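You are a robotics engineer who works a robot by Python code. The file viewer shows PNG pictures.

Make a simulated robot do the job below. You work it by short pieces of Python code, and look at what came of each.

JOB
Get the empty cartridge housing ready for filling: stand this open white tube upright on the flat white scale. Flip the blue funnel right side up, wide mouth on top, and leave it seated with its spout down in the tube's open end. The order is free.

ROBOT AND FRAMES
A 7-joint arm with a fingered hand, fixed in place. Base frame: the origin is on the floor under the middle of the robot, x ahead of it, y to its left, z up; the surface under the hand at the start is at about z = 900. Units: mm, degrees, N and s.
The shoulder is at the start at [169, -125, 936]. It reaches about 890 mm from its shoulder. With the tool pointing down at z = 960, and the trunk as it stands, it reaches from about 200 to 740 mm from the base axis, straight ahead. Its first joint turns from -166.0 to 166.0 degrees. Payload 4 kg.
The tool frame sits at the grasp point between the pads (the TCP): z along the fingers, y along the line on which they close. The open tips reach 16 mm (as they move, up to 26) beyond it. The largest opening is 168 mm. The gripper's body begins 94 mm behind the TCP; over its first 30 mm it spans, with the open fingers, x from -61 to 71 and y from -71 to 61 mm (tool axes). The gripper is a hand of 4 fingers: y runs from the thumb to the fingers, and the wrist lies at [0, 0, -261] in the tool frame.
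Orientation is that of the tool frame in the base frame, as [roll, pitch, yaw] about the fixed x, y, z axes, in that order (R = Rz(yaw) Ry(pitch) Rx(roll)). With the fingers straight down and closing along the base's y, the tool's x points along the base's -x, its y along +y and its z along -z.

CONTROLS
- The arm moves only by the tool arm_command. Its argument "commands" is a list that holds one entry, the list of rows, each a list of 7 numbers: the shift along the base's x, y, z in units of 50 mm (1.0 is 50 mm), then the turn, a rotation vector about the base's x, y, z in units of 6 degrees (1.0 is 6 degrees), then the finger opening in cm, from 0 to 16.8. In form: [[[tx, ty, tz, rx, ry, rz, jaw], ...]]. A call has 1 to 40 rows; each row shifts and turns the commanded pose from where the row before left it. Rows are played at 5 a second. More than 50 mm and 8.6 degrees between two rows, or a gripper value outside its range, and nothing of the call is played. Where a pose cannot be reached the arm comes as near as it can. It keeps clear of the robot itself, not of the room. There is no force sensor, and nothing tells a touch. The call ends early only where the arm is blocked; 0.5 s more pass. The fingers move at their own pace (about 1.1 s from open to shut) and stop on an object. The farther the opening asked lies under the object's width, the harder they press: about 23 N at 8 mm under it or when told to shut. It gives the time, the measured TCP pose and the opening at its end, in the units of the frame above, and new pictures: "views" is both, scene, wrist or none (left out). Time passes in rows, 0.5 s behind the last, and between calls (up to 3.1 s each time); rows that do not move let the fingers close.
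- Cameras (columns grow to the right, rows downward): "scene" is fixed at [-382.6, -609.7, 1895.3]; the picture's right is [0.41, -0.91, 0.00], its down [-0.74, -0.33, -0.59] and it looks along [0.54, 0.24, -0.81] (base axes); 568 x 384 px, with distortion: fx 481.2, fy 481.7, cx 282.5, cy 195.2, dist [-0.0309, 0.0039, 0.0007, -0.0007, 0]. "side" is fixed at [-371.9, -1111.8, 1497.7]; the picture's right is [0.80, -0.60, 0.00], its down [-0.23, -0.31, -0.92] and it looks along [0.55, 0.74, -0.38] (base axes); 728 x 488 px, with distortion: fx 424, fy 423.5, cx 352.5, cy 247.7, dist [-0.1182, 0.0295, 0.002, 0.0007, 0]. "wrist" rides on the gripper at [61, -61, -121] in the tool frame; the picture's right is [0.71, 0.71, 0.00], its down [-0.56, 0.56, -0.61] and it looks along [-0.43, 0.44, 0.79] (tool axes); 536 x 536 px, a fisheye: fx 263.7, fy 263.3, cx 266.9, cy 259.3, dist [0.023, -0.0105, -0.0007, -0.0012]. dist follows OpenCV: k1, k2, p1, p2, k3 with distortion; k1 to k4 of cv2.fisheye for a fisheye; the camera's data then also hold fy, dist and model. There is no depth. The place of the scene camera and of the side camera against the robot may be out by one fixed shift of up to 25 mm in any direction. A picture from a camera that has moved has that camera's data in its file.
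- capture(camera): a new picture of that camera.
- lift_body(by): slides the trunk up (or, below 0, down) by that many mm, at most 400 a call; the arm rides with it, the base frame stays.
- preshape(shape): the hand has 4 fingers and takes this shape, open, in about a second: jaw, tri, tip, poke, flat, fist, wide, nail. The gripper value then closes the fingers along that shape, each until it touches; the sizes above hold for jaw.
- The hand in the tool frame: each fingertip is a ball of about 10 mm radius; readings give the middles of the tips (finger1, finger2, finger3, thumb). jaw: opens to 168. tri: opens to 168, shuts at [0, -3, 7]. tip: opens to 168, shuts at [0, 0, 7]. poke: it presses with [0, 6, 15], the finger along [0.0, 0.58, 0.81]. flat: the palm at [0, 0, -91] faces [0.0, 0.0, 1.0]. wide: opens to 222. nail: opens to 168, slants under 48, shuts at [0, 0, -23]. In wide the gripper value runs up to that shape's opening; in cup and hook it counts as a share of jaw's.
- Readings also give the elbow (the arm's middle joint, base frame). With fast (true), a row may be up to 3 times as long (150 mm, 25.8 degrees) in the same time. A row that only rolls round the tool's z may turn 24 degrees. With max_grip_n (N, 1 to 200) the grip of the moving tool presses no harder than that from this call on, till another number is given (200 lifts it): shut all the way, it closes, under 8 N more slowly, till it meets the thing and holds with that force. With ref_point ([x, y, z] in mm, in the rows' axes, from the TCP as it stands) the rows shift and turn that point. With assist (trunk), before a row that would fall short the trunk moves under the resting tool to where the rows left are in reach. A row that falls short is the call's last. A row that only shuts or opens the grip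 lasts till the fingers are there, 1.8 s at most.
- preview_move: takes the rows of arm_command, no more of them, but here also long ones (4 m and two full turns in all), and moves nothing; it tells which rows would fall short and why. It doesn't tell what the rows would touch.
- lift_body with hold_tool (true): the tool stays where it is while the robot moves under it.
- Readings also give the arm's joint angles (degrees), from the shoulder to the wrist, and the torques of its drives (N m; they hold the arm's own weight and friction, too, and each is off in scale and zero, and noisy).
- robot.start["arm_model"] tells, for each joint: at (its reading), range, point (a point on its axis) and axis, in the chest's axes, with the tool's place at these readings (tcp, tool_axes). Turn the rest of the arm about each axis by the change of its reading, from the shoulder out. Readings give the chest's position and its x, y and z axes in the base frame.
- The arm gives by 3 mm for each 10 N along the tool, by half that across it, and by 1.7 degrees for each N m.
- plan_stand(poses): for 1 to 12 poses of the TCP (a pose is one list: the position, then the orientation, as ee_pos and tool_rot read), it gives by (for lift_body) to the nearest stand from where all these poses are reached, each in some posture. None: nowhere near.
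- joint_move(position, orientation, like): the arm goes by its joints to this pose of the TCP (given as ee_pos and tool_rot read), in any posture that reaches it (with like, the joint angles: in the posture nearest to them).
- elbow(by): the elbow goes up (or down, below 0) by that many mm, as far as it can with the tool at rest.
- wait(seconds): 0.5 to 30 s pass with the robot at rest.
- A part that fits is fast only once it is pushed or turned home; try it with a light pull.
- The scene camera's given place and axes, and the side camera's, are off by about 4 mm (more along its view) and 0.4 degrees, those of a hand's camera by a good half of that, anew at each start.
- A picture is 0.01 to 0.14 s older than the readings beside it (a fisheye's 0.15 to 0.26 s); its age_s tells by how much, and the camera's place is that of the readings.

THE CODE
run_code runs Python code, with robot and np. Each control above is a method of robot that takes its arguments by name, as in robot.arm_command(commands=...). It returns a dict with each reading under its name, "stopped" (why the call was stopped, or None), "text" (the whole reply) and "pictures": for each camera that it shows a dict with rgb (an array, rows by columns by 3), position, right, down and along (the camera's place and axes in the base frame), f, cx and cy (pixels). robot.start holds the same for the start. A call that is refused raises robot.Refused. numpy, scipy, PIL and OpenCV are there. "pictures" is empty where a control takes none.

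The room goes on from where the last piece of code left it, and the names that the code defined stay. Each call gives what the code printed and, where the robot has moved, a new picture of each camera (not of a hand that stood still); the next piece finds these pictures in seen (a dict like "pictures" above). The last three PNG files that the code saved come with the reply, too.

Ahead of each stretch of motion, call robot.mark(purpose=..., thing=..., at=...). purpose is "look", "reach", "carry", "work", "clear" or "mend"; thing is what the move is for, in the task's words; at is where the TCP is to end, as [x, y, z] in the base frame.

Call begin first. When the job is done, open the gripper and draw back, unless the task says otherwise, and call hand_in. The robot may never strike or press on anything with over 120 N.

Request:
begin()

```text
The code runs in /workdir/runs/start0.
time: 0.0
ee_pos: [463.1, -290.0, 1087.9]
tool_rot: [-179.8, 0.0, 180.0]
gripper_width: 168.1
shape: jaw
fingertips: [[93.3, 0.2, 7.1], [0.2, 92.7, 7.8], [-93.2, 0.2, 6.9], [0.1, -92.7, 7.3]]
joint angles: [48.8, -19.3, 5.0, 77.0, -0.4, 98.0, -119.0]
joint torques: [-1.21, 0.02, -12.76, -5.16, -0.06, -0.05, 0.07]
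elbow: [221.1, -154.7, 1275.7]
trunk travel left (down, up): [-500.0, 90.0]
chest position: [0.1, -0.7, 1015.8]
chest axes: [[1.0, 0.0, 0.0], [0.0, 1.0, 0.0], [0.0, 0.0, 1.0]]
at 0 s; pictures: scene, wrist, side
```

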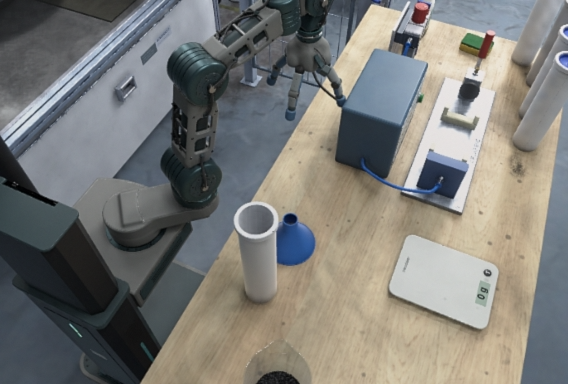

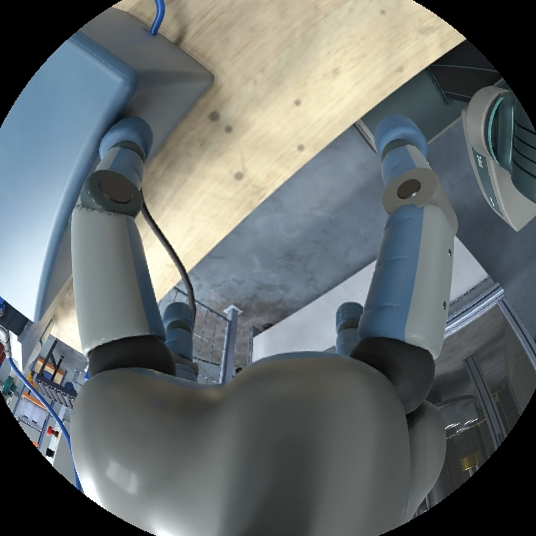

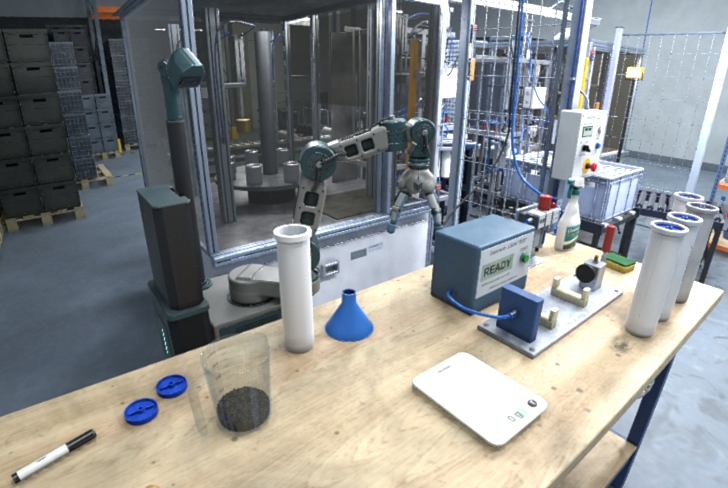

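```python
import numpy as np, cv2, json
from PIL import Image
s=robot.start
for k,v in s.items():
    if k!='pictures': print(k, v)
for k,p in s['pictures'].items():
    print(k,{a:(b if a!='rgb' else b.shape) for a,b in p.items()})
def crop(p,x0,y0,x1,y1,sc,name):
    im=Image.fromarray(p['rgb'][y0:y1,x0:x1]).resize(((x1-x0)*sc,(y1-y0)*sc),Image.BICUBIC); im.save(name)
crop(s['pictures']['scene'],210,180,350,320,7,'a.png')
crop(s['pictures']['side'],250,210,400,370,6,'b.png')
print([m for m in dir(robot) if not m.startswith('_')])
```

```text
stopped None
text time: 0.0
ee_pos: [463.1, -290.0, 1087.9]
tool_rot: [-179.8, 0.0, 180.0]
gripper_width: 168.1
shape: jaw
fingertips: [[93.3, 0.2, 7.1], [0.2, 92.7, 7.8], [-93.2, 0.2, 6.9], [0.1, -92.7, 7.3]]
joint angles: [48.8, -19.3, 5.0, 77.0, -0.4, 98.0, -119.0]
joint torques: [-1.21, 0.02, -12.76, -5.16, -0.06, -0.05, 0.07]
elbow: [221.1, -154.7, 1275.7]
trunk travel left (down, up): [-500.0, 90.0]
chest position: [0.1, -0.7, 1015.8]
chest axes: [[1.0, 0.0, 0.0], [0.0, 1.0, 0.0], [0.0, 0.0, 1.0]]
time 0.0
ee_pos [463.1, -290.0, 1087.9]
tool_rot [-179.8, 0.0, 180.0]
gripper_width 168.1
shape jaw
fingertips [[93.3, 0.2, 7.1], [0.2, 92.7, 7.8], [-93.2, 0.2, 6.9], [0.1, -92.7, 7.3]]
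joint angles [48.8, -19.3, 5.0, 77.0, -0.4, 98.0, -119.0]
joint torques [-1.21, 0.02, -12.76, -5.16, -0.06, -0.05, 0.07]
elbow [221.1, -154.7, 1275.7]
trunk travel left (down, up) [-500.0, 90.0]
chest position [0.1, -0.7, 1015.8]
chest axes [[1.0, 0.0, 0.0], [0.0, 1.0, 0.0], [0.0, 0.0, 1.0]]
arm_model {'at': [48.77, -19.3, 5.0, 77.01, -0.45, 97.98, -119.02], 'range': [[-164.0, 164.0], [-135.0, 135.0], [-84.0, 118.0], [2.0, 147.0], [-84.0, 84.0], [-115.0, 115.0], [-172.0, 172.0]], 'point': [[60.0, 0.0, -159.7], [169.4, -124.8, -79.7], [169.4, -124.8, 0.1], [220.5, -153.7, 258.2], [398.5, -254.3, 323.2], [463.4, -290.2, 333.6], [463.3, -290.3, 263.6]], 'axis': [[0.0, 0.0, -1.0], [0.0, 0.0, -1.0], [0.492, 0.8706, 0.0], [0.492, 0.8706, 0.0], [0.121, -0.0684, -0.9903], [0.4852, 0.8744, -0.0011], [-0.0004, -0.0011, -1.0]], 'slides': [False, False, False, False, False, False, False], 'tcp': [463.2, -290.5, 72.8], 'tool_axes': [[-1.0, 0.0001, 0.0004], [0.0001, 1.0, -0.0011], [-0.0004, -0.0011, -1.0]]}
scene {'position': array([-382.6, -609.7, 1895.3]), 'right': array([ 0.4128, -0.9108,  0.    ]), 'down': array([-0.736 , -0.3336, -0.5891]), 'along': array([ 0.5365,  0.2431, -0.8081]), 'f': 481.2, 'cx': 282.5, 'cy': 195.2, 'fy': 481.7, 'dist': array([-0.0309,  0.0039,  0.0007, -0.0007,  0.    ]), 'model': 'radial', 'age_s': 0.102, 'rgb': (384, 568, 3)}
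wrist {'position': array([ 402.5, -350.7, 1210.7]), 'right': array([-7.077e-01,  7.065e-01, -4.000e-04]), 'down': array([0.5576, 0.559 , 0.6136]), 'along': array([ 0.4337,  0.4341, -0.7896]), 'f': 263.7, 'cx': 266.9, 'cy': 259.3, 'fy': 263.3, 'dist': array([ 0.023 , -0.0105, -0.0007, -0.0012]), 'model': 'fisheye', 'age_s': 0.181, 'rgb': (536, 536, 3)}
side {'position': array([ -371.9, -1111.8,  1497.7]), 'right': array([ 0.8033, -0.5956,  0.    ]), 'down': array([-0.2285, -0.3082, -0.9235]), 'along': array([ 0.55  ,  0.7418, -0.3837]), 'f': 424.0, 'cx': 352.5, 'cy': 247.7, 'fy': 423.5, 'dist': array([-0.1182,  0.0295,  0.002 ,  0.0007,  0.    ]), 'model': 'radial', 'age_s': 0.079, 'rgb': (488, 728, 3)}
['Refused', 'start']
at 0 s; pictures: a.png, b.png
```

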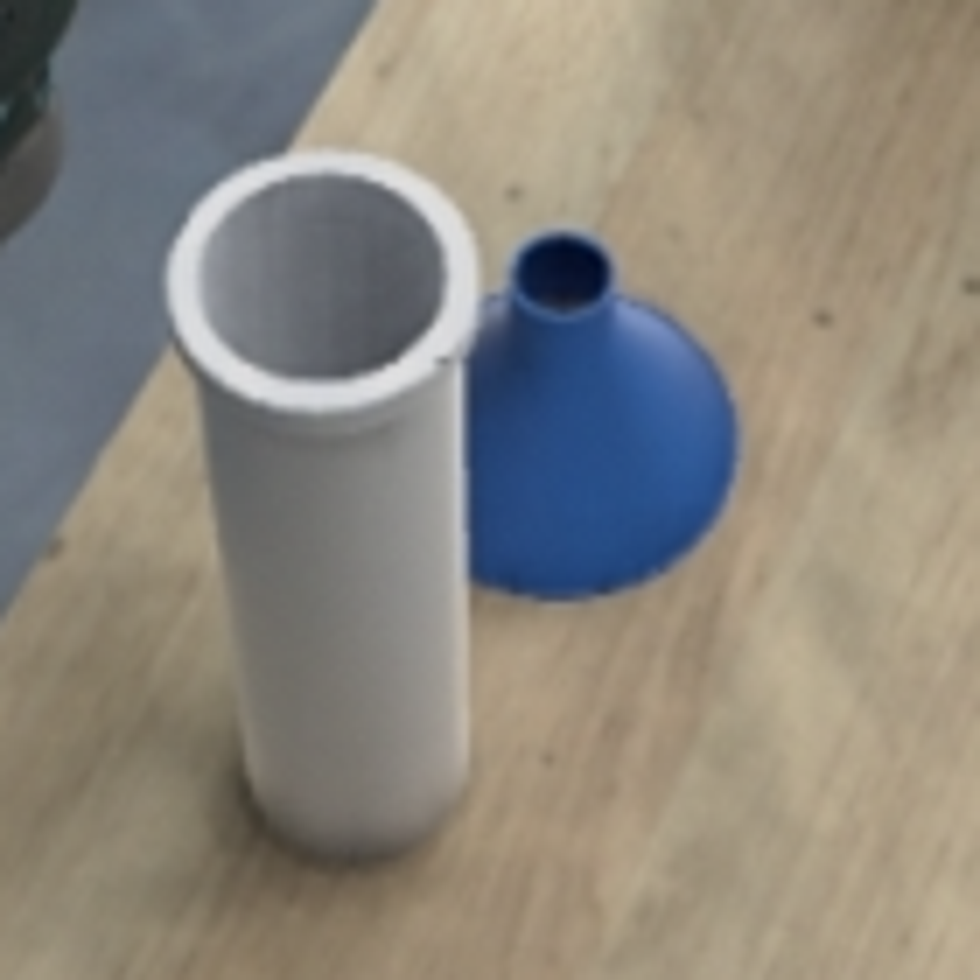

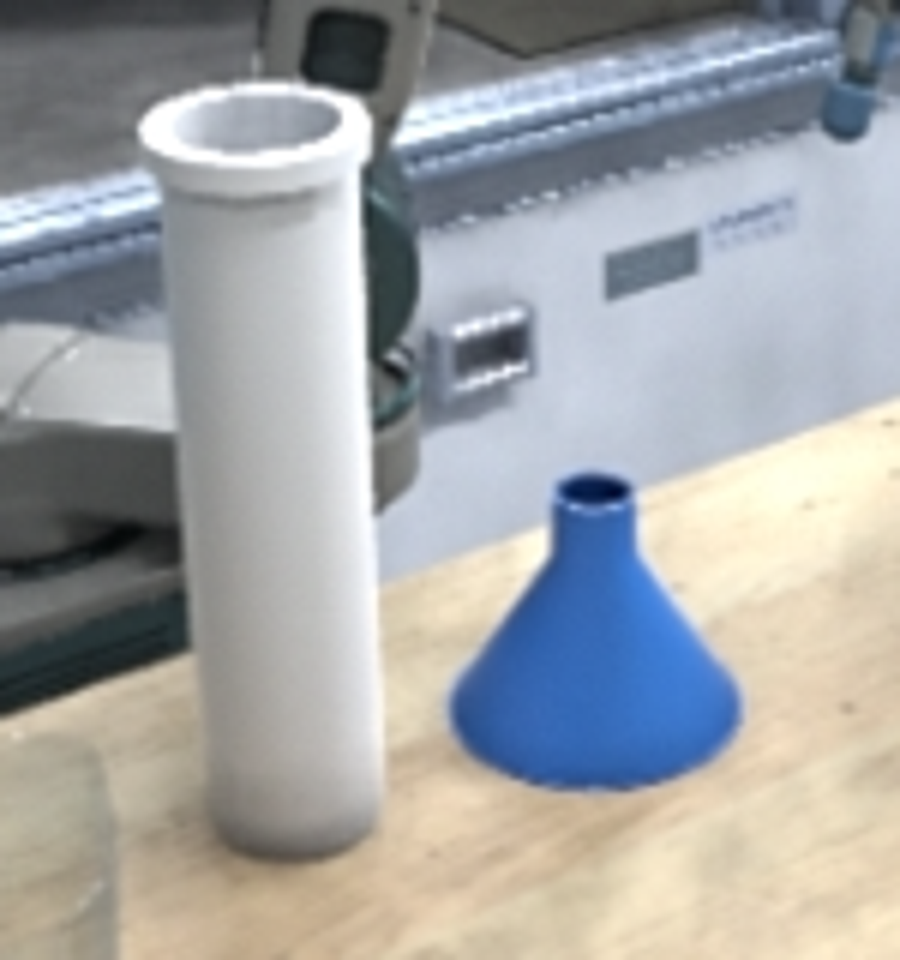

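```python
from scipy.spatial.transform import Rotation as Rot
from scipy.optimize import least_squares
def K(p): return np.array([[p['f'],0,p['cx']],[0,p['fy'],p['cy']],[0,0,1.]])
def Rc(p): 
    R=np.array([p['right'],p['down'],p['along']],float); u,_,vt=np.linalg.svd(R); return u@vt
def proj(p,X,sh=np.zeros(3)):
    X=np.atleast_2d(np.array(X,float)); Xc=(X-(p['position']+sh))@Rc(p).T
    if p['model']=='fisheye':
        r=np.hypot(Xc[:,0],Xc[:,1]); th=np.arctan2(r,Xc[:,2]); k=p['dist']
        td=th*(1+k[0]*th**2+k[1]*th**4+k[2]*th**6+k[3]*th**8)
        return np.c_[p['cx']+p['f']*td*Xc[:,0]/r,p['cy']+p['fy']*td*Xc[:,1]/r]
    return cv2.projectPoints(Xc,np.zeros(3),np.zeros(3),K(p),np.array(p['dist'],float))[0][:,0]
def ray(p,uv):
    uv=np.array(uv,float)
    if p['model']=='fisheye':
        x=(uv[0]-p['cx'])/p['f'];y=(uv[1]-p['cy'])/p['fy'];td=np.hypot(x,y);k=p['dist'];th=td
        for _ in range(30): th=td/(1+k[0]*th**2+k[1]*th**4+k[2]*th**6+k[3]*th**8)
        d=np.array([np.sin(th)*x/td,np.sin(th)*y/td,np.cos(th)])
    else:
        n=cv2.undistortPointsIter(uv.reshape(1,1,2),K(p),np.array(p['dist'],float),None,None,(3,100,1e-9))[0,0]
        d=np.array([n[0],n[1],1.])
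    d=Rc(p).T@d; return d/np.linalg.norm(d)
def tri(obs,sh=np.zeros(3)):
    A=np.zeros((3,3));b=np.zeros(3)
    for p,uv in obs:
        d=ray(p,uv);M=np.eye(3)-np.outer(d,d);A+=M;b+=M@(p['position']+(sh if p['model']!='fisheye' else 0))
    X=np.linalg.solve(A,b)
    return X,[np.round(proj(p,X,sh if p['model']!='fisheye' else np.zeros(3))[0]-uv,1) for p,uv in obs]
def onz(p,uv,z,sh=np.zeros(3)):
    d=ray(p,uv);o=p['position']+sh;return o+d*(z-o[2])/d[2]
S0=s['pictures']['scene'];D0=s['pictures']['side'];W0=s['pictures']['wrist']
def c2(x,y,x0,y0,sc): return (x0+(x+.5)/sc-.5,y0+(y+.5)/sc-.5)
print('tube top',tri([(S0,c2(324,280,210,180,7)),(D0,c2(257,125,250,210,6))]))
print('spout top',tri([(S0,c2(563,274,210,180,7)),(D0,c2(595,492,250,210,6))]))
print('funnel base',tri([(S0,c2(563,443,210,180,7)),(D0,c2(597,712,250,210,6))]))
print('tube base',tri([(S0,c2(355,770,210,180,7)),(D0,c2(297,812,250,210,6))]))
crop(S0,250,20,370,140,8,'a.png')
crop(D0,370,140,470,250,8,'b.png')
crop(S0,375,220,515,345,7,'c.png')
R=Rot.from_euler('xyz',s['tool_rot'],degrees=True).as_matrix()
for t in s['fingertips']:
    X=np.array(s['ee_pos'])+R@t; print(X,proj(S0,X),proj(D0,X),proj(W0,X))
```

```text
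tube top (array([  16.26820889, -378.68079583, 1195.32627553]), [array([ 0.3, -0.3]), array([-0.3,  0.2])])
spout top (array([ 154.72609258, -384.99540891, 1010.23550118]), [array([ 0.3, -0.3]), array([-0.4,  0.2])])
funnel base (array([ 154.47212156, -386.38564689,  907.11802876]), [array([ 0.2, -0.3]), array([-0.3,  0.1])])
tube base (array([  17.38022667, -374.86820993,  907.88684774]), [array([ 0.3, -0.4]), array([-0.4,  0.2])])
[ 369.8        -289.82478484 1080.79934513] [[290.59894334 118.90887908]] [[390.7113664  234.11754278]] [[396.12766466 134.72021558]]
[ 462.9        -197.32779184 1079.77646413] [[271.95140869  84.43989351]] [[393.57321346 219.48068425]] [[351.32023934 309.47173665]]
[ 556.3        -289.82408671 1080.99934391] [[319.72447354  71.94257869]] [[436.88679277 221.19807246]] [[182.13013037 311.02795912]]
[ 463.         -382.724917   1080.92362786] [[341.04926649 105.25043637]] [[438.52634222 236.6126181 ]] [[139.00259564 134.70952488]]
at 0 s; pictures: a.png, b.png, c.png
```

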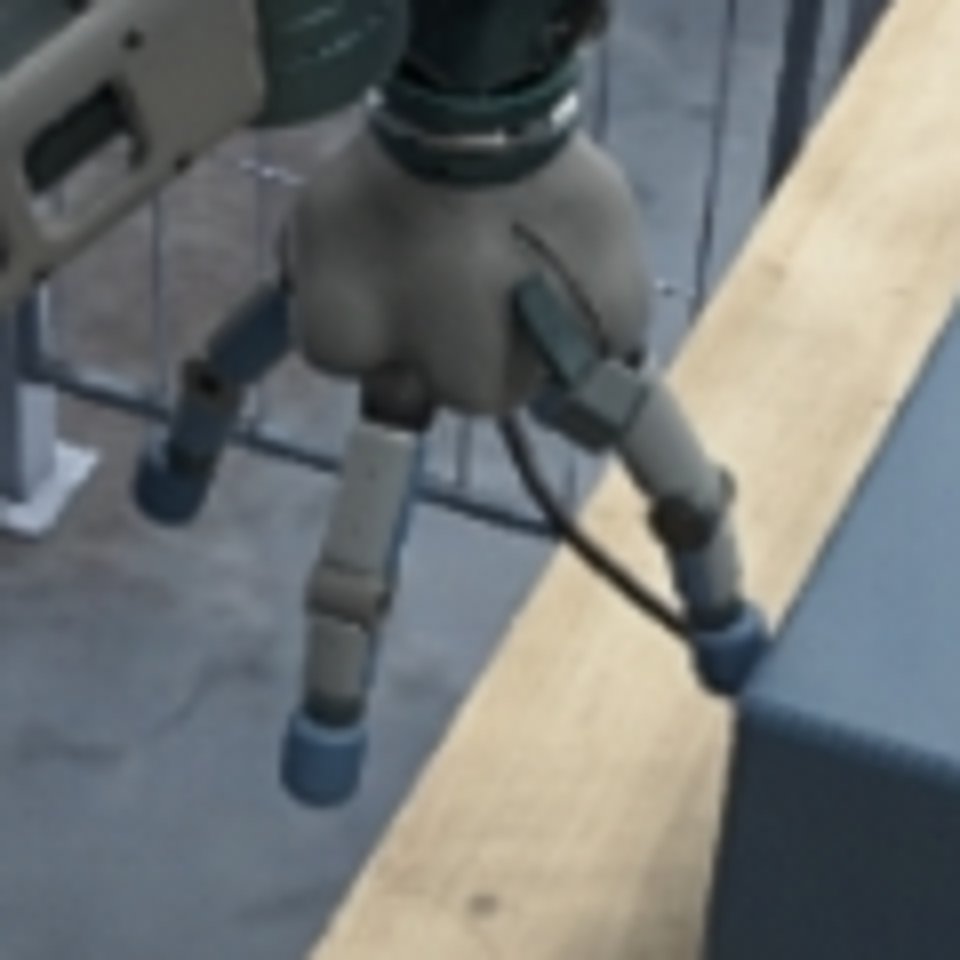

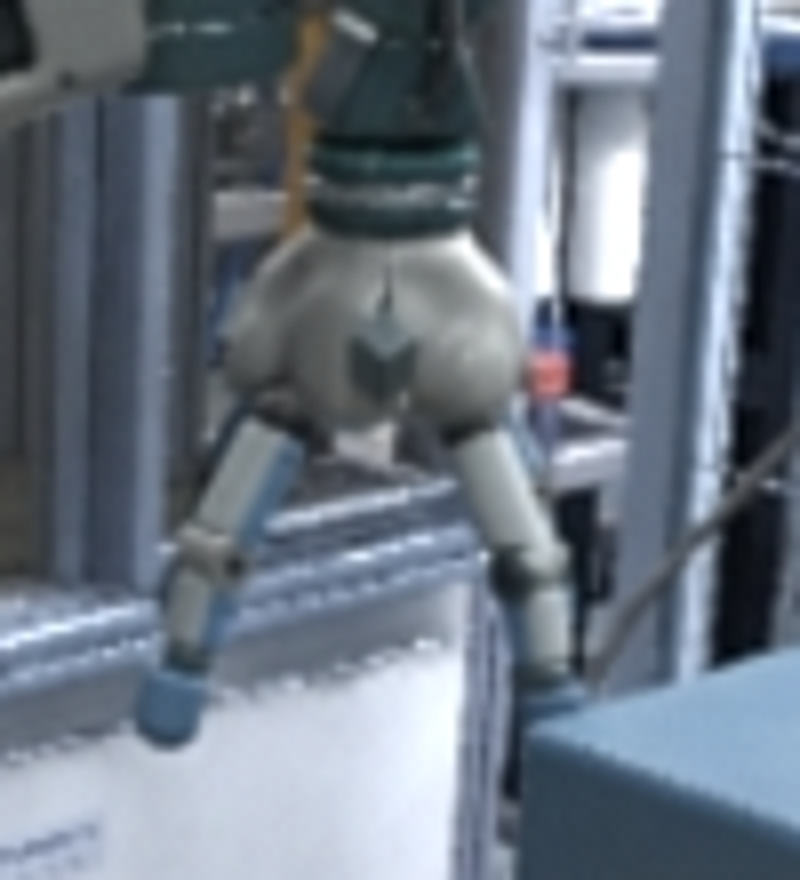

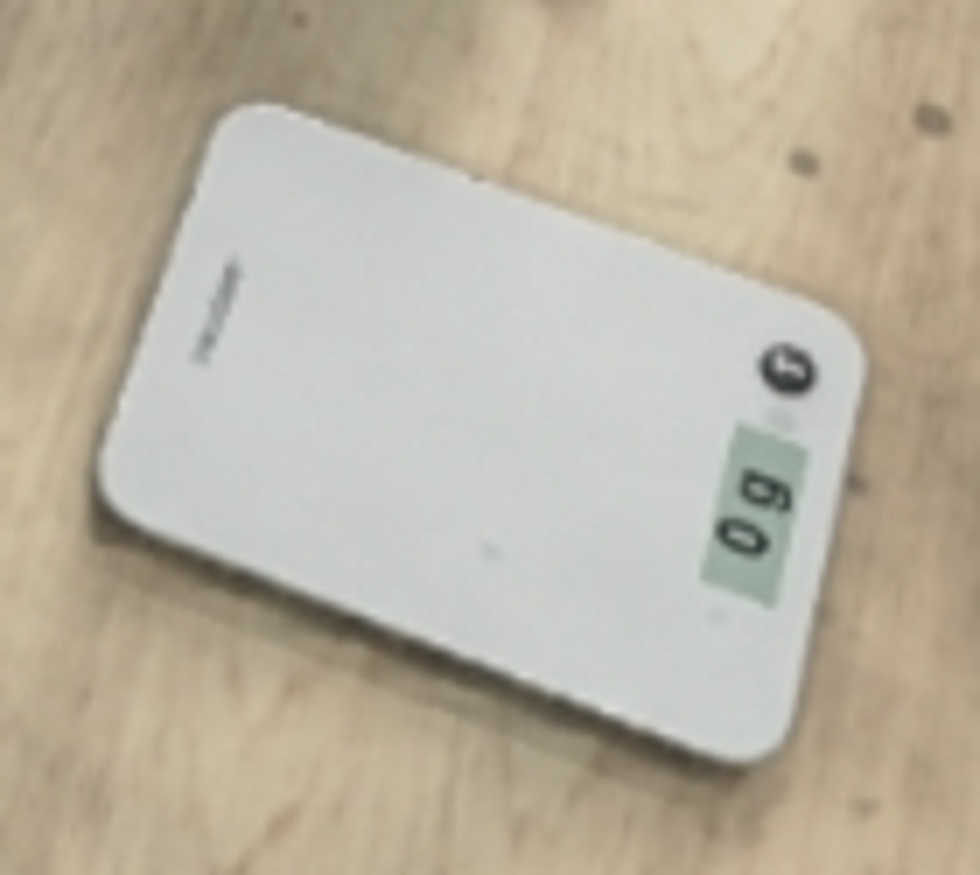

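```python
R0=Rot.from_euler('xyz',s['tool_rot'],degrees=True).as_matrix()
tips0=[np.array(s['ee_pos'])+R0@t for t in s['fingertips']]
ob=[(S0,tips0[0],c2(322,768,250,20,8)),(S0,tips0[1],c2(168,490,250,20,8)),(S0,tips0[3],c2(728,663,250,20,8)),(D0,tips0[0],c2(167,716,370,140,8))]
r=least_squares(lambda sh:np.concatenate([proj(p,X,sh)[0]-uv for p,X,uv in ob]),np.zeros(3));print(r.x,r.fun.round(1))
sh=r.x
def ortho(p,z,x0,x1,y0,y1,sc,sh):
    xs=np.arange(x0,x1,1/sc);ys=np.arange(y1,y0,-1/sc);X,Y=np.meshgrid(xs,ys)
    uv=proj(p,np.c_[X.ravel(),Y.ravel(),np.full(X.size,z)],sh).reshape(*X.shape,2).astype(np.float32)
    im=cv2.remap(p['rgb'],uv[...,0],uv[...,1],cv2.INTER_CUBIC)
    for x in range(int(np.ceil(x0/100))*100,x1,100):
        cv2.line(im,(int((x-x0)*sc),0),(int((x-x0)*sc),12),(255,0,0),1);cv2.putText(im,str(x),(int((x-x0)*sc)+2,24),0,0.45,(255,0,0),1)
        for y in range(int(np.ceil(y0/100))*100,y1,100):
            cv2.drawMarker(im,(int((x-x0)*sc),int((y1-y)*sc)),(255,0,0),0,6,1)
    for y in range(int(np.ceil(y0/100))*100,y1,100):
        cv2.putText(im,str(y),(2,int((y1-y)*sc)),0,0.45,(255,0,0),1)
    return im
zt=907.5+sh[2];print(zt)
Image.fromarray(ortho(S0,zt,-300,800,-1000,-100,1,sh)).save('a.png')
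Image.fromarray(ortho(D0,zt,-300,800,-1000,-100,1,sh)).save('b.png')
Image.fromarray(ortho(W0,zt,-300,800,-1000,-100,1,np.zeros(3))).save('c.png')
```

```text
[  3.594064    -0.82128437 -13.98066923] [-0.1 -0.   0.4  0.1  0.2 -0.6 -0.7  0.5]
893.5193307741553
at 0 s; pictures: a.png, b.png, c.png
```

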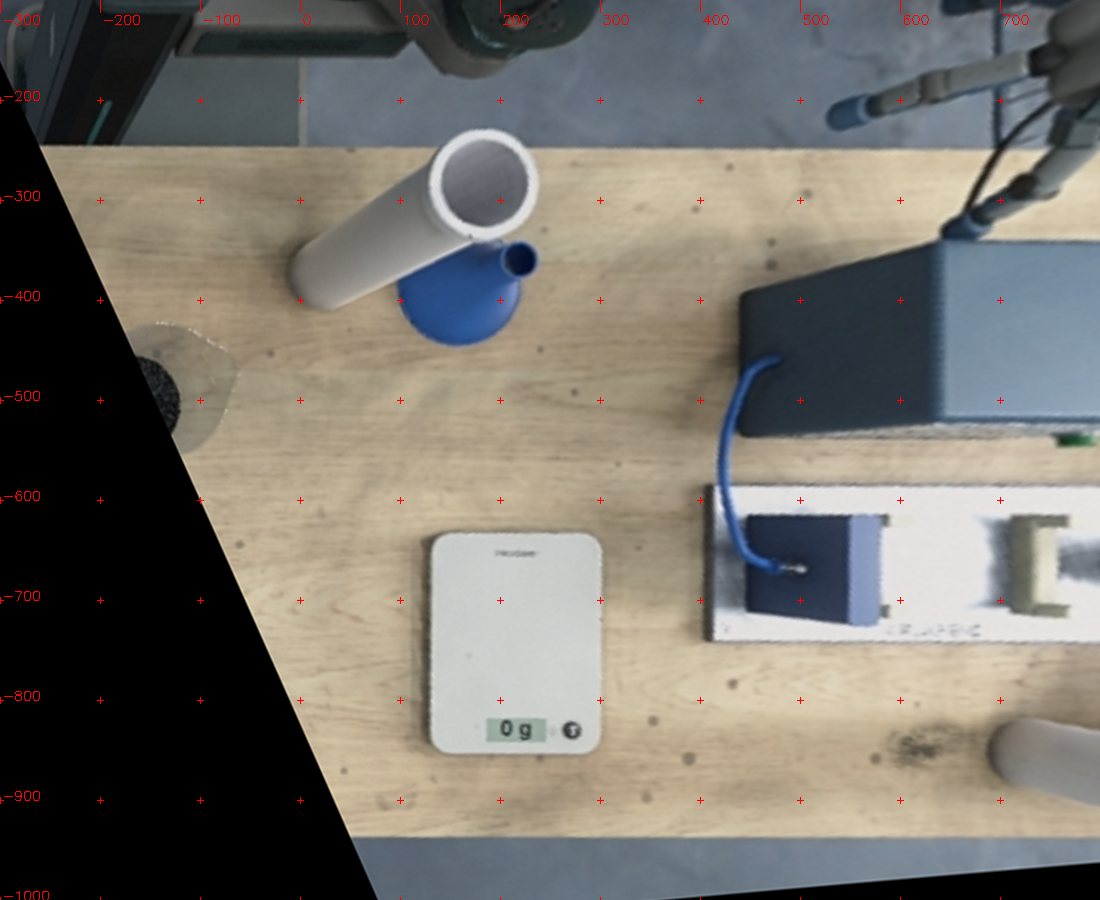

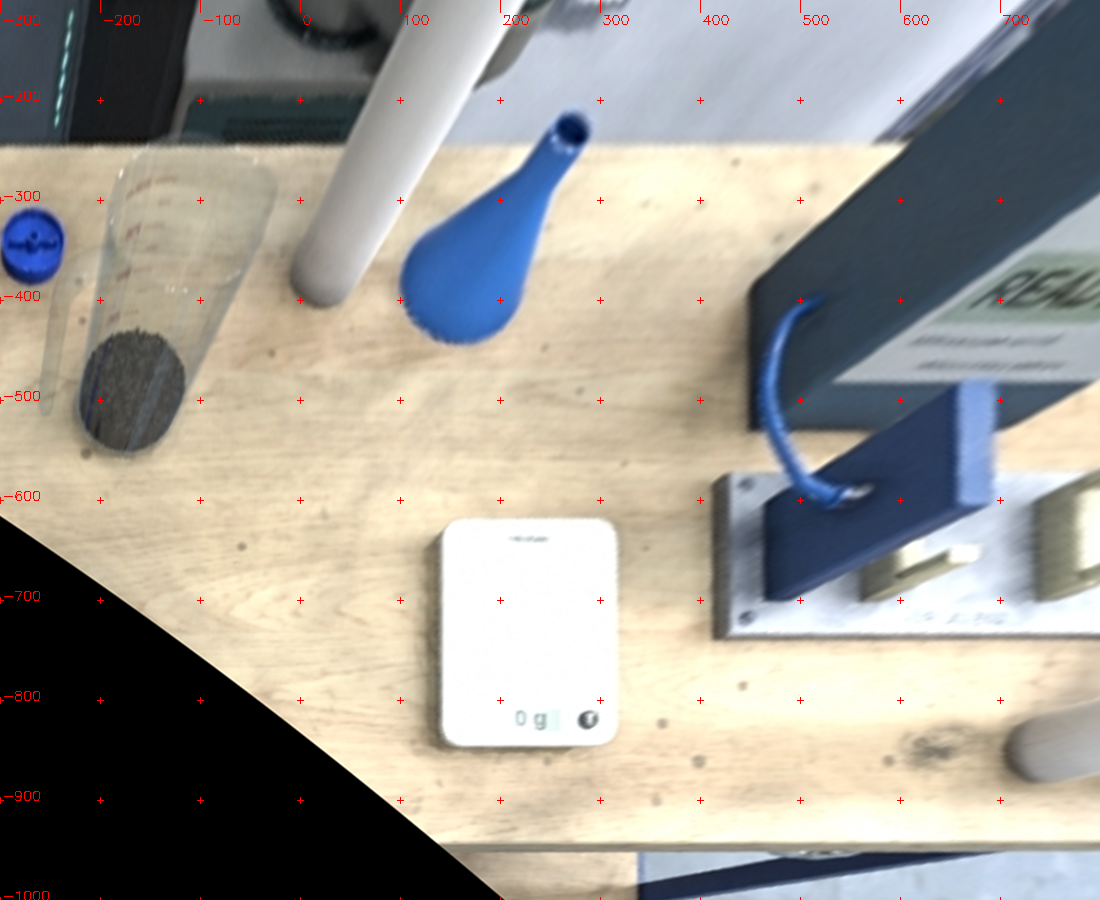

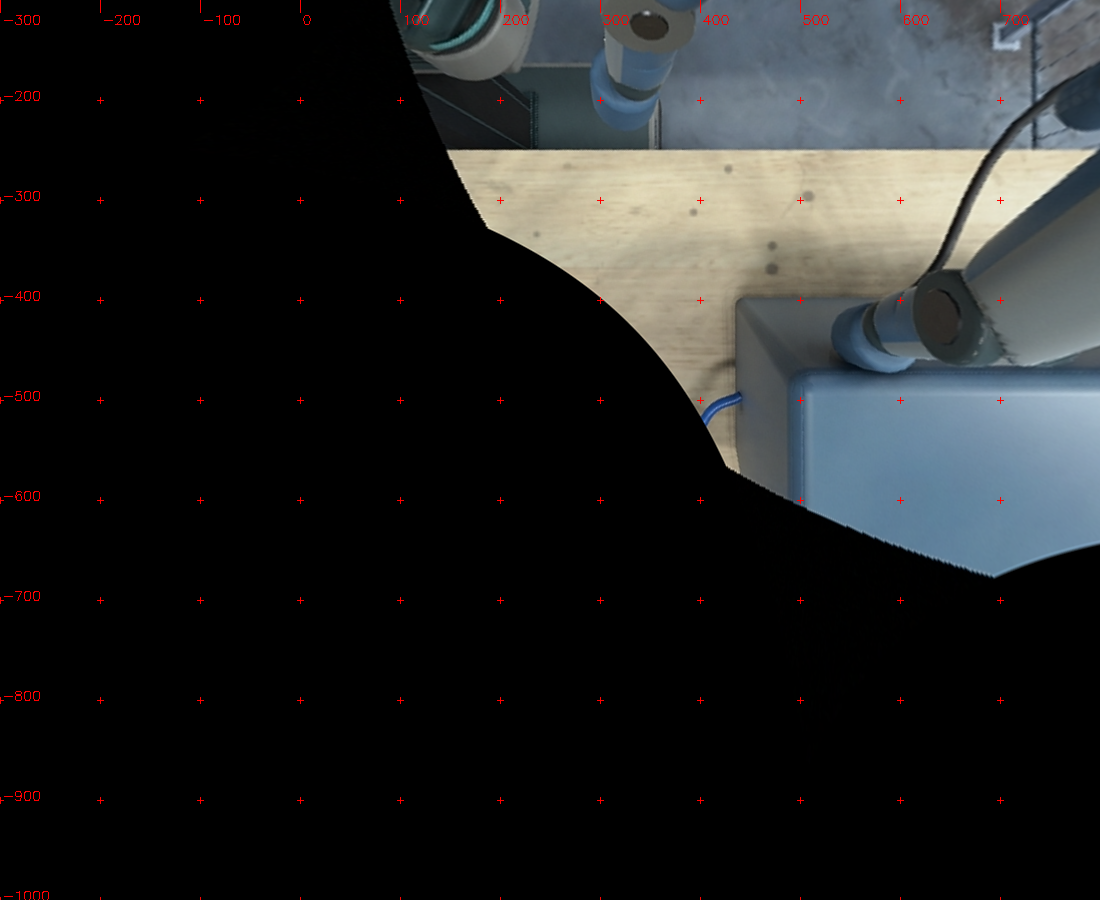

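```python
kn={'S':{1:(729,167),2:(696,209),3:(807,194),4:(772,242),5:(771,264),6:(536,233),7:(541,349),8:(574,392),9:(270,353),10:(239,544),11:(732,684),12:(653,721),13:(688,759),14:(646,797),15:(875,759),16:(618,464),17:(639,548)},
'D':{1:(735,162),2:(702,203),7:(544,347),8:(580,391),9:(272,352),10:(241,546),11:(742,685),12:(662,723),13:(698,761),14:(656,800),15:(888,761),16:(625,464),17:(646,547)},
'W':{1:(728,169),2:(693,212),3:(808,196),4:(772,245),5:(772,269),6:(537,234)}}
cams0={'S':S0,'D':D0,'W':W0}
kobs=[]
for c,fn in zip('SDW','abc'):
    g=cv2.GaussianBlur(np.array(Image.open(fn+'.png').convert('L')).astype(float),(0,0),1.0)
    for k,(x,y) in kn[c].items():
        x0,y0=x,y
        w=g[y-8:y+9,x-8:x+9];d=np.clip(np.median(w)-w,0,None);d=np.clip(d-0.4*d[4:13,4:13].max(),0,None)
        yy,xx=np.mgrid[-8:9,-8:9];d*=np.hypot(xx,yy)<7.5
        x=x+(d*xx).sum()/d.sum();y=y+(d*yy).sum()/d.sum()
        kobs.append((c,k,proj(cams0[c],[x-300,-100-y,zt],sh if c!='W' else np.zeros(3))[0]))
def adj(p,dp,dr):
    q=dict(p);Rm=Rc(p)@Rot.from_rotvec(np.radians(dr)).as_matrix().T
    q['right'],q['down'],q['along']=Rm;q['position']=p['position']+dp;return q
def adjw(p,dp,dr): # offsets in the camera's own axes
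    return adj(p,Rc(p).T@dp,Rc(p).T@dr)
tipobs=[('S',tips0[0],c2(322,768,250,20,8)),('S',tips0[1],c2(168,490,250,20,8)),('S',tips0[3],c2(728,663,250,20,8)),('D',tips0[0],c2(167,716,370,140,8))]
ids=sorted(kn['S'])
def unpack(v):
    return {'S':adj(S0,v[0:3]+v[3:6],v[6:9]),'D':adj(D0,v[0:3]+v[9:12],v[12:15]),'W':adjw(W0,v[15:18],v[18:21])},v[21],v[22:].reshape(-1,2)
def res(v):
    C,z,P=unpack(v);o=[v[0:3]/15,v[3:6]/3,v[6:9]/0.3,v[9:12]/3,v[12:15]/0.3,v[15:18]/1.5,v[18:21]/0.25,[(z-900)/3]]
    for c,k,uv in kobs:o.append((proj(C[c],[*P[ids.index(k)],z])[0]-uv)/0.35)
    for c,X,uv in tipobs:o.append((proj(C[c],X)[0]-uv)/0.9)
    return np.concatenate(o)
v0=np.r_[sh,np.zeros(18),900,np.array([[kn['S'][k][0]-300,-100-kn['S'][k][1]] for k in ids]).ravel()]
r=least_squares(res,v0);vb=r.x;np.set_printoptions(suppress=True,precision=2,linewidth=150)
print(vb[:22],np.abs(r.fun).max(),r.cost)
C,ZT,P=unpack(vb);S1,D1=C['S'],C['D']
print('tube top',tri([(S1,c2(324,280,210,180,7)),(D1,c2(257,125,250,210,6))]))
print('spout top',tri([(S1,c2(563,274,210,180,7)),(D1,c2(595,492,250,210,6))]))
print('funnel base',tri([(S1,c2(563,443,210,180,7)),(D1,c2(597,712,250,210,6))]))
print('tube base',tri([(S1,c2(355,770,210,180,7)),(D1,c2(297,812,250,210,6))]))
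b1=proj(S0,[571-300+0,-100-730,zt],sh)[0];b2=proj(D0,[588-300,-100-720,zt],sh)[0]
print('scale button',tri([(S1,b1),(D1,b2)]))
b1=proj(S0,[516-300+0,-100-553,zt],sh)[0];b2=proj(D0,[528-300,-100-539,zt],sh)[0]
print('scale logo',tri([(S1,b1),(D1,b2)]))
b1=proj(S0,[516-300+0,-100-643,zt],sh)[0];b2=proj(D0,[529-300,-100-632,zt],sh)[0]
print('scale centre',tri([(S1,b1),(D1,b2)]))
print('box corner',tri([(S1,c2(745,700,250,20,8)),(D1,c2(525,735,370,140,8))]))
```

```text
[ -1.14   2.49  -9.6   -1.35  -1.08   1.64  -0.43  -0.17   0.1    1.31   1.18  -2.02  -0.17   0.05  -0.22   0.86  -0.89   0.18   0.08   0.09   0.04
 899.07] 2.389709131456844 9.141872192022658
tube top (array([  17.63, -380.29, 1182.45]), [array([ 0.2, -0.2]), array([-0.2,  0.1])])
spout top (array([ 155.76, -388.05,  998.38]), [array([ 0., -0.]), array([-0.,  0.])])
funnel base (array([ 154.91, -390.53,  896.35]), [array([-0. ,  0.1]), array([ 0.1, -0. ])])
tube base (array([  17.45, -379.68,  898.01]), [array([ 0.2, -0.2]), array([-0.2,  0.1])])
scale button (array([ 259.16, -830.87,  917.35]), [array([ 0.1, -0.1]), array([-0.2,  0.1])])
scale logo (array([ 203.72, -656.18,  916.2 ]), [array([-0.1,  0.1]), array([ 0.1, -0.1])])
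scale centre (array([ 204.93, -745.13,  915.57]), [array([-0.,  0.]), array([ 0., -0.])])
box corner (array([ 437.19, -396.24, 1092.5 ]), [array([-0.4,  0.4]), array([ 0.4, -0.3])])
at 0 s; pictures: none, as the robot has not moved
```

```python
def circ(c,r,ax=(0,0,1),n=120):
    ax=np.array(ax,float);ax/=np.linalg.norm(ax);u=np.cross(ax,[1,0.01,0.02]);u/=np.linalg.norm(u);v=np.cross(ax,u)
    t=np.linspace(0,2*np.pi,n);return np.array(c)+r*(np.outer(np.cos(t),u)+np.outer(np.sin(t),v))
def over(p,box,sc,curves,name,pts=()):
    x0,y0,x1,y1=box
    im=np.array(Image.fromarray(p['rgb'][y0:y1,x0:x1]).resize(((x1-x0)*sc,(y1-y0)*sc),Image.BICUBIC))
    f=lambda X:((proj(p,X)-[x0,y0]+.5)*sc-.5)
    for cu in curves: cv2.polylines(im,[np.round(f(cu)*16).astype(np.int32)],False,(255,0,0),1,cv2.LINE_AA,4)
    for X in pts: cv2.drawMarker(im,tuple(int(a) for a in np.round(f(X)[0])),(0,255,0),0,12,1)
    Image.fromarray(im).save(name)
T=np.array([17.5,-380.]);F=np.array([155.5,-389.])
cv=[circ([*T,1182.5],39),circ([*T,1182.5],30.5),circ([*T,1171],39),circ([*T,1171],33.5),circ([*T,899],33.5),circ([*F,899],60),circ([*F,998.5],16.5),circ([*F,976],17)]
over(S1,(210,180,350,320),7,cv,'a.png');over(D1,(250,210,400,370),6,cv,'b.png')
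crop(W0,0,60,536,460,2,'c.png')
```

```text
at 0 s; pictures: a.png, b.png, c.png
```

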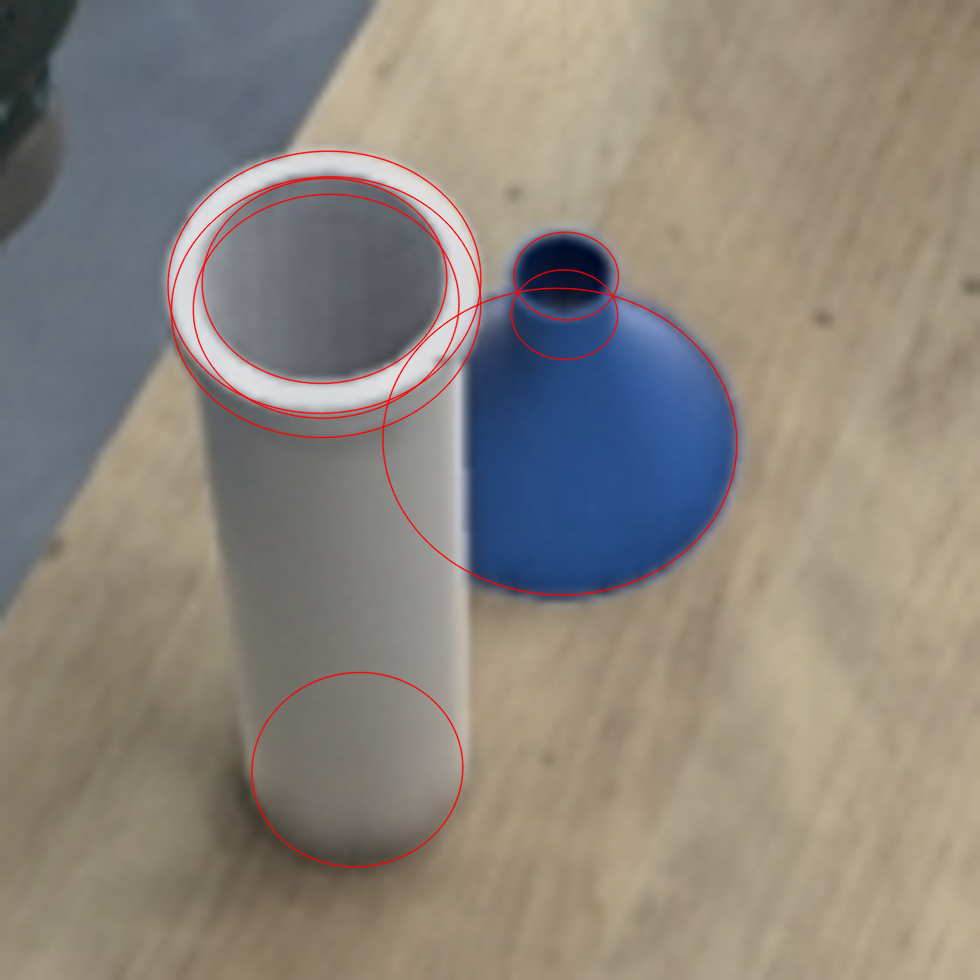

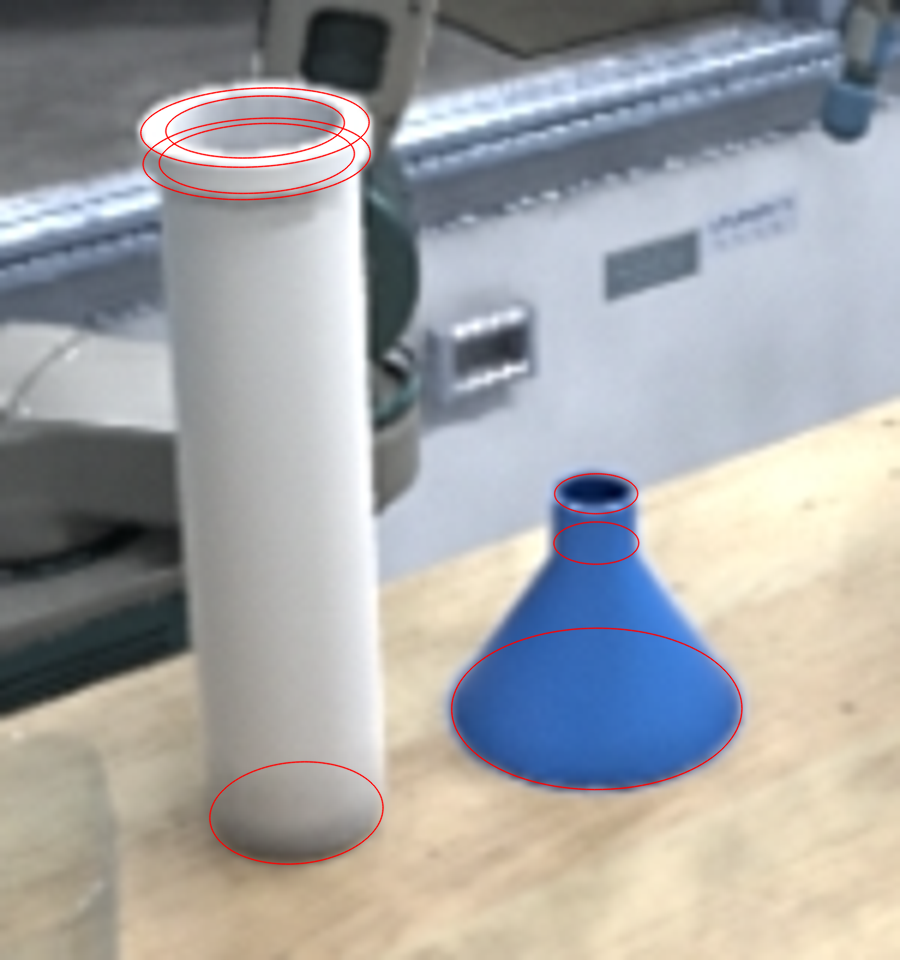

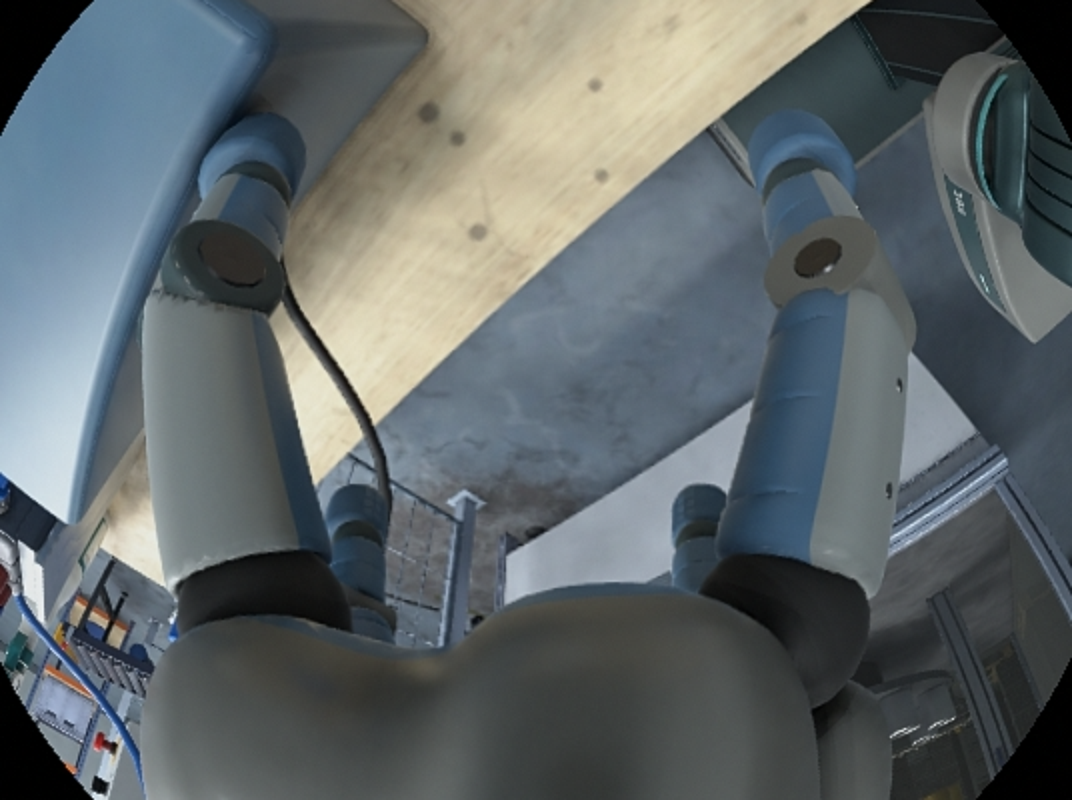

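```python
am=s['arm_model'];Q0=np.array(am['at']);AX=np.array(am['axis']);AX/=np.linalg.norm(AX,axis=1)[:,None];PT=np.array(am['point']);RG=np.array(am['range'])
TA=Rot.from_matrix(np.array(am['tool_axes']).T).as_matrix()
def rod(a,t):
    Kx=np.array([[0,-a[2],a[1]],[a[2],0,-a[0]],[-a[1],a[0],0]]);return np.eye(3)+np.sin(t)*Kx+(1-np.cos(t))*Kx@Kx
def fk(q,cz=1015.8,full=False):
    R=np.eye(3);t=np.array([0.1,-0.7,cz]);pts=[];axs=[]
    for i in range(7):
        pts.append(R@PT[i]+t);axs.append(R@AX[i])
        Ri=rod(AX[i],np.radians(q[i]-Q0[i]));t=t+R@(PT[i]-Ri@PT[i]);R=R@Ri
    p=R@np.array(am['tcp'])+t
    return (p,R@TA,np.array(pts),np.array(axs)) if full else (p,R@TA)
def ik(p,R,q0,cz=1015.8,q1=None,w=0.02):
    def f(q):
        pp,RR=fk(q,cz);o=np.r_[pp-p,300*Rot.from_matrix(RR@R.T).as_rotvec(),w*(q-q0)]
        return o if q1 is None else np.r_[o,3*(q[0]-q1)]
    r=least_squares(f,np.clip(q0,RG[:,0]+1,RG[:,1]-1),bounds=(RG[:,0],RG[:,1]));return r.x,np.linalg.norm(r.fun[:6])
def side(az,dn,roll=0):
    # tool z at azimuth az, dn below the horizontal; roll 0: wrist camera on top
    a,d=np.radians([az,dn]);z=np.array([np.cos(a)*np.cos(d),np.sin(a)*np.cos(d),-np.sin(d)]);up=np.array([np.cos(a)*np.sin(d),np.sin(a)*np.sin(d),np.cos(d)])
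    l=np.cross(z,up);x=(up+l)/2**.5;y=np.cross(z,x)
    return np.c_[x,y,z]@rod([0,0,1],np.radians(roll))
def eul(R): return Rot.from_matrix(R).as_euler('xyz',degrees=True)
print(side(-135,90).round(2), side(-90,0)@np.array([61,-61,0]))
def scan(name,p,az,dn,roll=0,cz=1015.8):
    for q1 in range(-60,165,30):
        best=None
        for seed in ([q1,0,20,90,0,0,0],[q1,60,20,100,40,-60,0],[q1,-60,20,100,-40,-60,0],[q1,60,0,100,-60,60,0]):
            q,e=ik(np.array(p,float),side(az,dn,roll),np.array(seed,float),cz,q1)
            if e<1 and abs(q[0]-q1)<2: print(name,az,q.round(0),'elbow',fk(q,cz,True)[2][3].round(0));break
for az in (-170,-150,-130,-110): scan('tube',[17,-380,1110],az,0)
for az in (-100,-80): scan('scale',[205,-735,1130],az,0)
print('knuckle',R0.T@(tri([(S1,c2(345,592,250,20,8)),(D1,c2(207,553,370,140,8))])[0]-s['ee_pos']))
print('base',R0.T@(tri([(S1,c2(395,385,250,20,8)),(D1,c2(278,405,370,140,8))])[0]-s['ee_pos']))
```

```text
[[-1. -0. -0.]
 [-0.  1. -0.]
 [ 0. -0. -1.]] [-0.   -0.   86.27]
scale -100 [  0.  85.  41.  69.  16. -19. 140.] elbow [ 245. -198. 1191.]
scale -100 [ 30.  49.  23.  97.  24. -28. 147.] elbow [ 230. -218. 1242.]
scale -100 [ 60.   4.  17. 109.  42. -28. 158.] elbow [ 191. -242. 1257.]
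scale -100 [ 90. -41.  22. 103.  57. -21. 164.] elbow [ 147. -266. 1245.]
scale -100 [120. -78.  37.  78.  61. -13. 157.] elbow [ 116. -269. 1204.]
scale -80 [  0. 101.  42.  66. -22. -17. 128.] elbow [ 186. -200. 1185.]
scale -80 [ 30.  71.  23.  97. -24. -29. 123.] elbow [ 178. -218. 1242.]
scale -80 [ 60.  30.  10. 116. -12. -35. 128.] elbow [ 143. -226. 1268.]
scale -80 [ 90. -21.   9. 117.  13. -36. 143.] elbow [  87. -238. 1269.]
scale -80 [120. -64.  20. 102.  28. -29. 150.] elbow [  47. -248. 1249.]
scale -80 [150. -96.  38.  73.  28. -19. 145.] elbow [  28. -238. 1199.]
knuckle [ 76.56   0.24 -49.11]
base [ 43.08   1.76 -96.57]
at 0 s; pictures: none, as the robot has not moved
```

```python
for az in (-170,-150,-130,-110,-90,-70,-50,-30): scan('funnel',[155,-389,980],az,10)
for az in (-100,-80): scan('insert',[205,-735,1200],az,-10,180)
```

```text
insert -100 [  0.  85.  41.  64.  17. -24. -41.] elbow [ 244. -198. 1191.]
insert -100 [ 30.  49.  22.  94.  25. -34. -34.] elbow [ 230. -214. 1245.]
insert -100 [ 60.   4.  15. 105.  44. -34. -24.] elbow [ 189. -238. 1259.]
insert -100 [ 90. -41.  21.  99.  60. -27. -19.] elbow [ 144. -263. 1248.]
insert -100 [120. -78.  37.  73.  62. -20. -27.] elbow [ 114. -269. 1205.]
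insert -80 [  0. 101.  42.  61. -23. -22. -50.] elbow [ 187. -200. 1185.]
insert -80 [ 30.  71.  22.  94. -25. -34. -56.] elbow [ 179. -214. 1245.]
insert -80 [ 60.  30.   9. 112. -13. -40. -52.] elbow [ 143. -219. 1270.]
insert -80 [ 90. -21.   7. 114.  14. -41. -38.] elbow [  85. -231. 1271.]
insert -80 [120. -64.  19.  98.  29. -35. -32.] elbow [  44. -244. 1252.]
insert -80 [150. -96.  38.  69.  28. -25. -37.] elbow [  27. -238. 1200.]
at 0 s; pictures: none, as the robot has not moved
```

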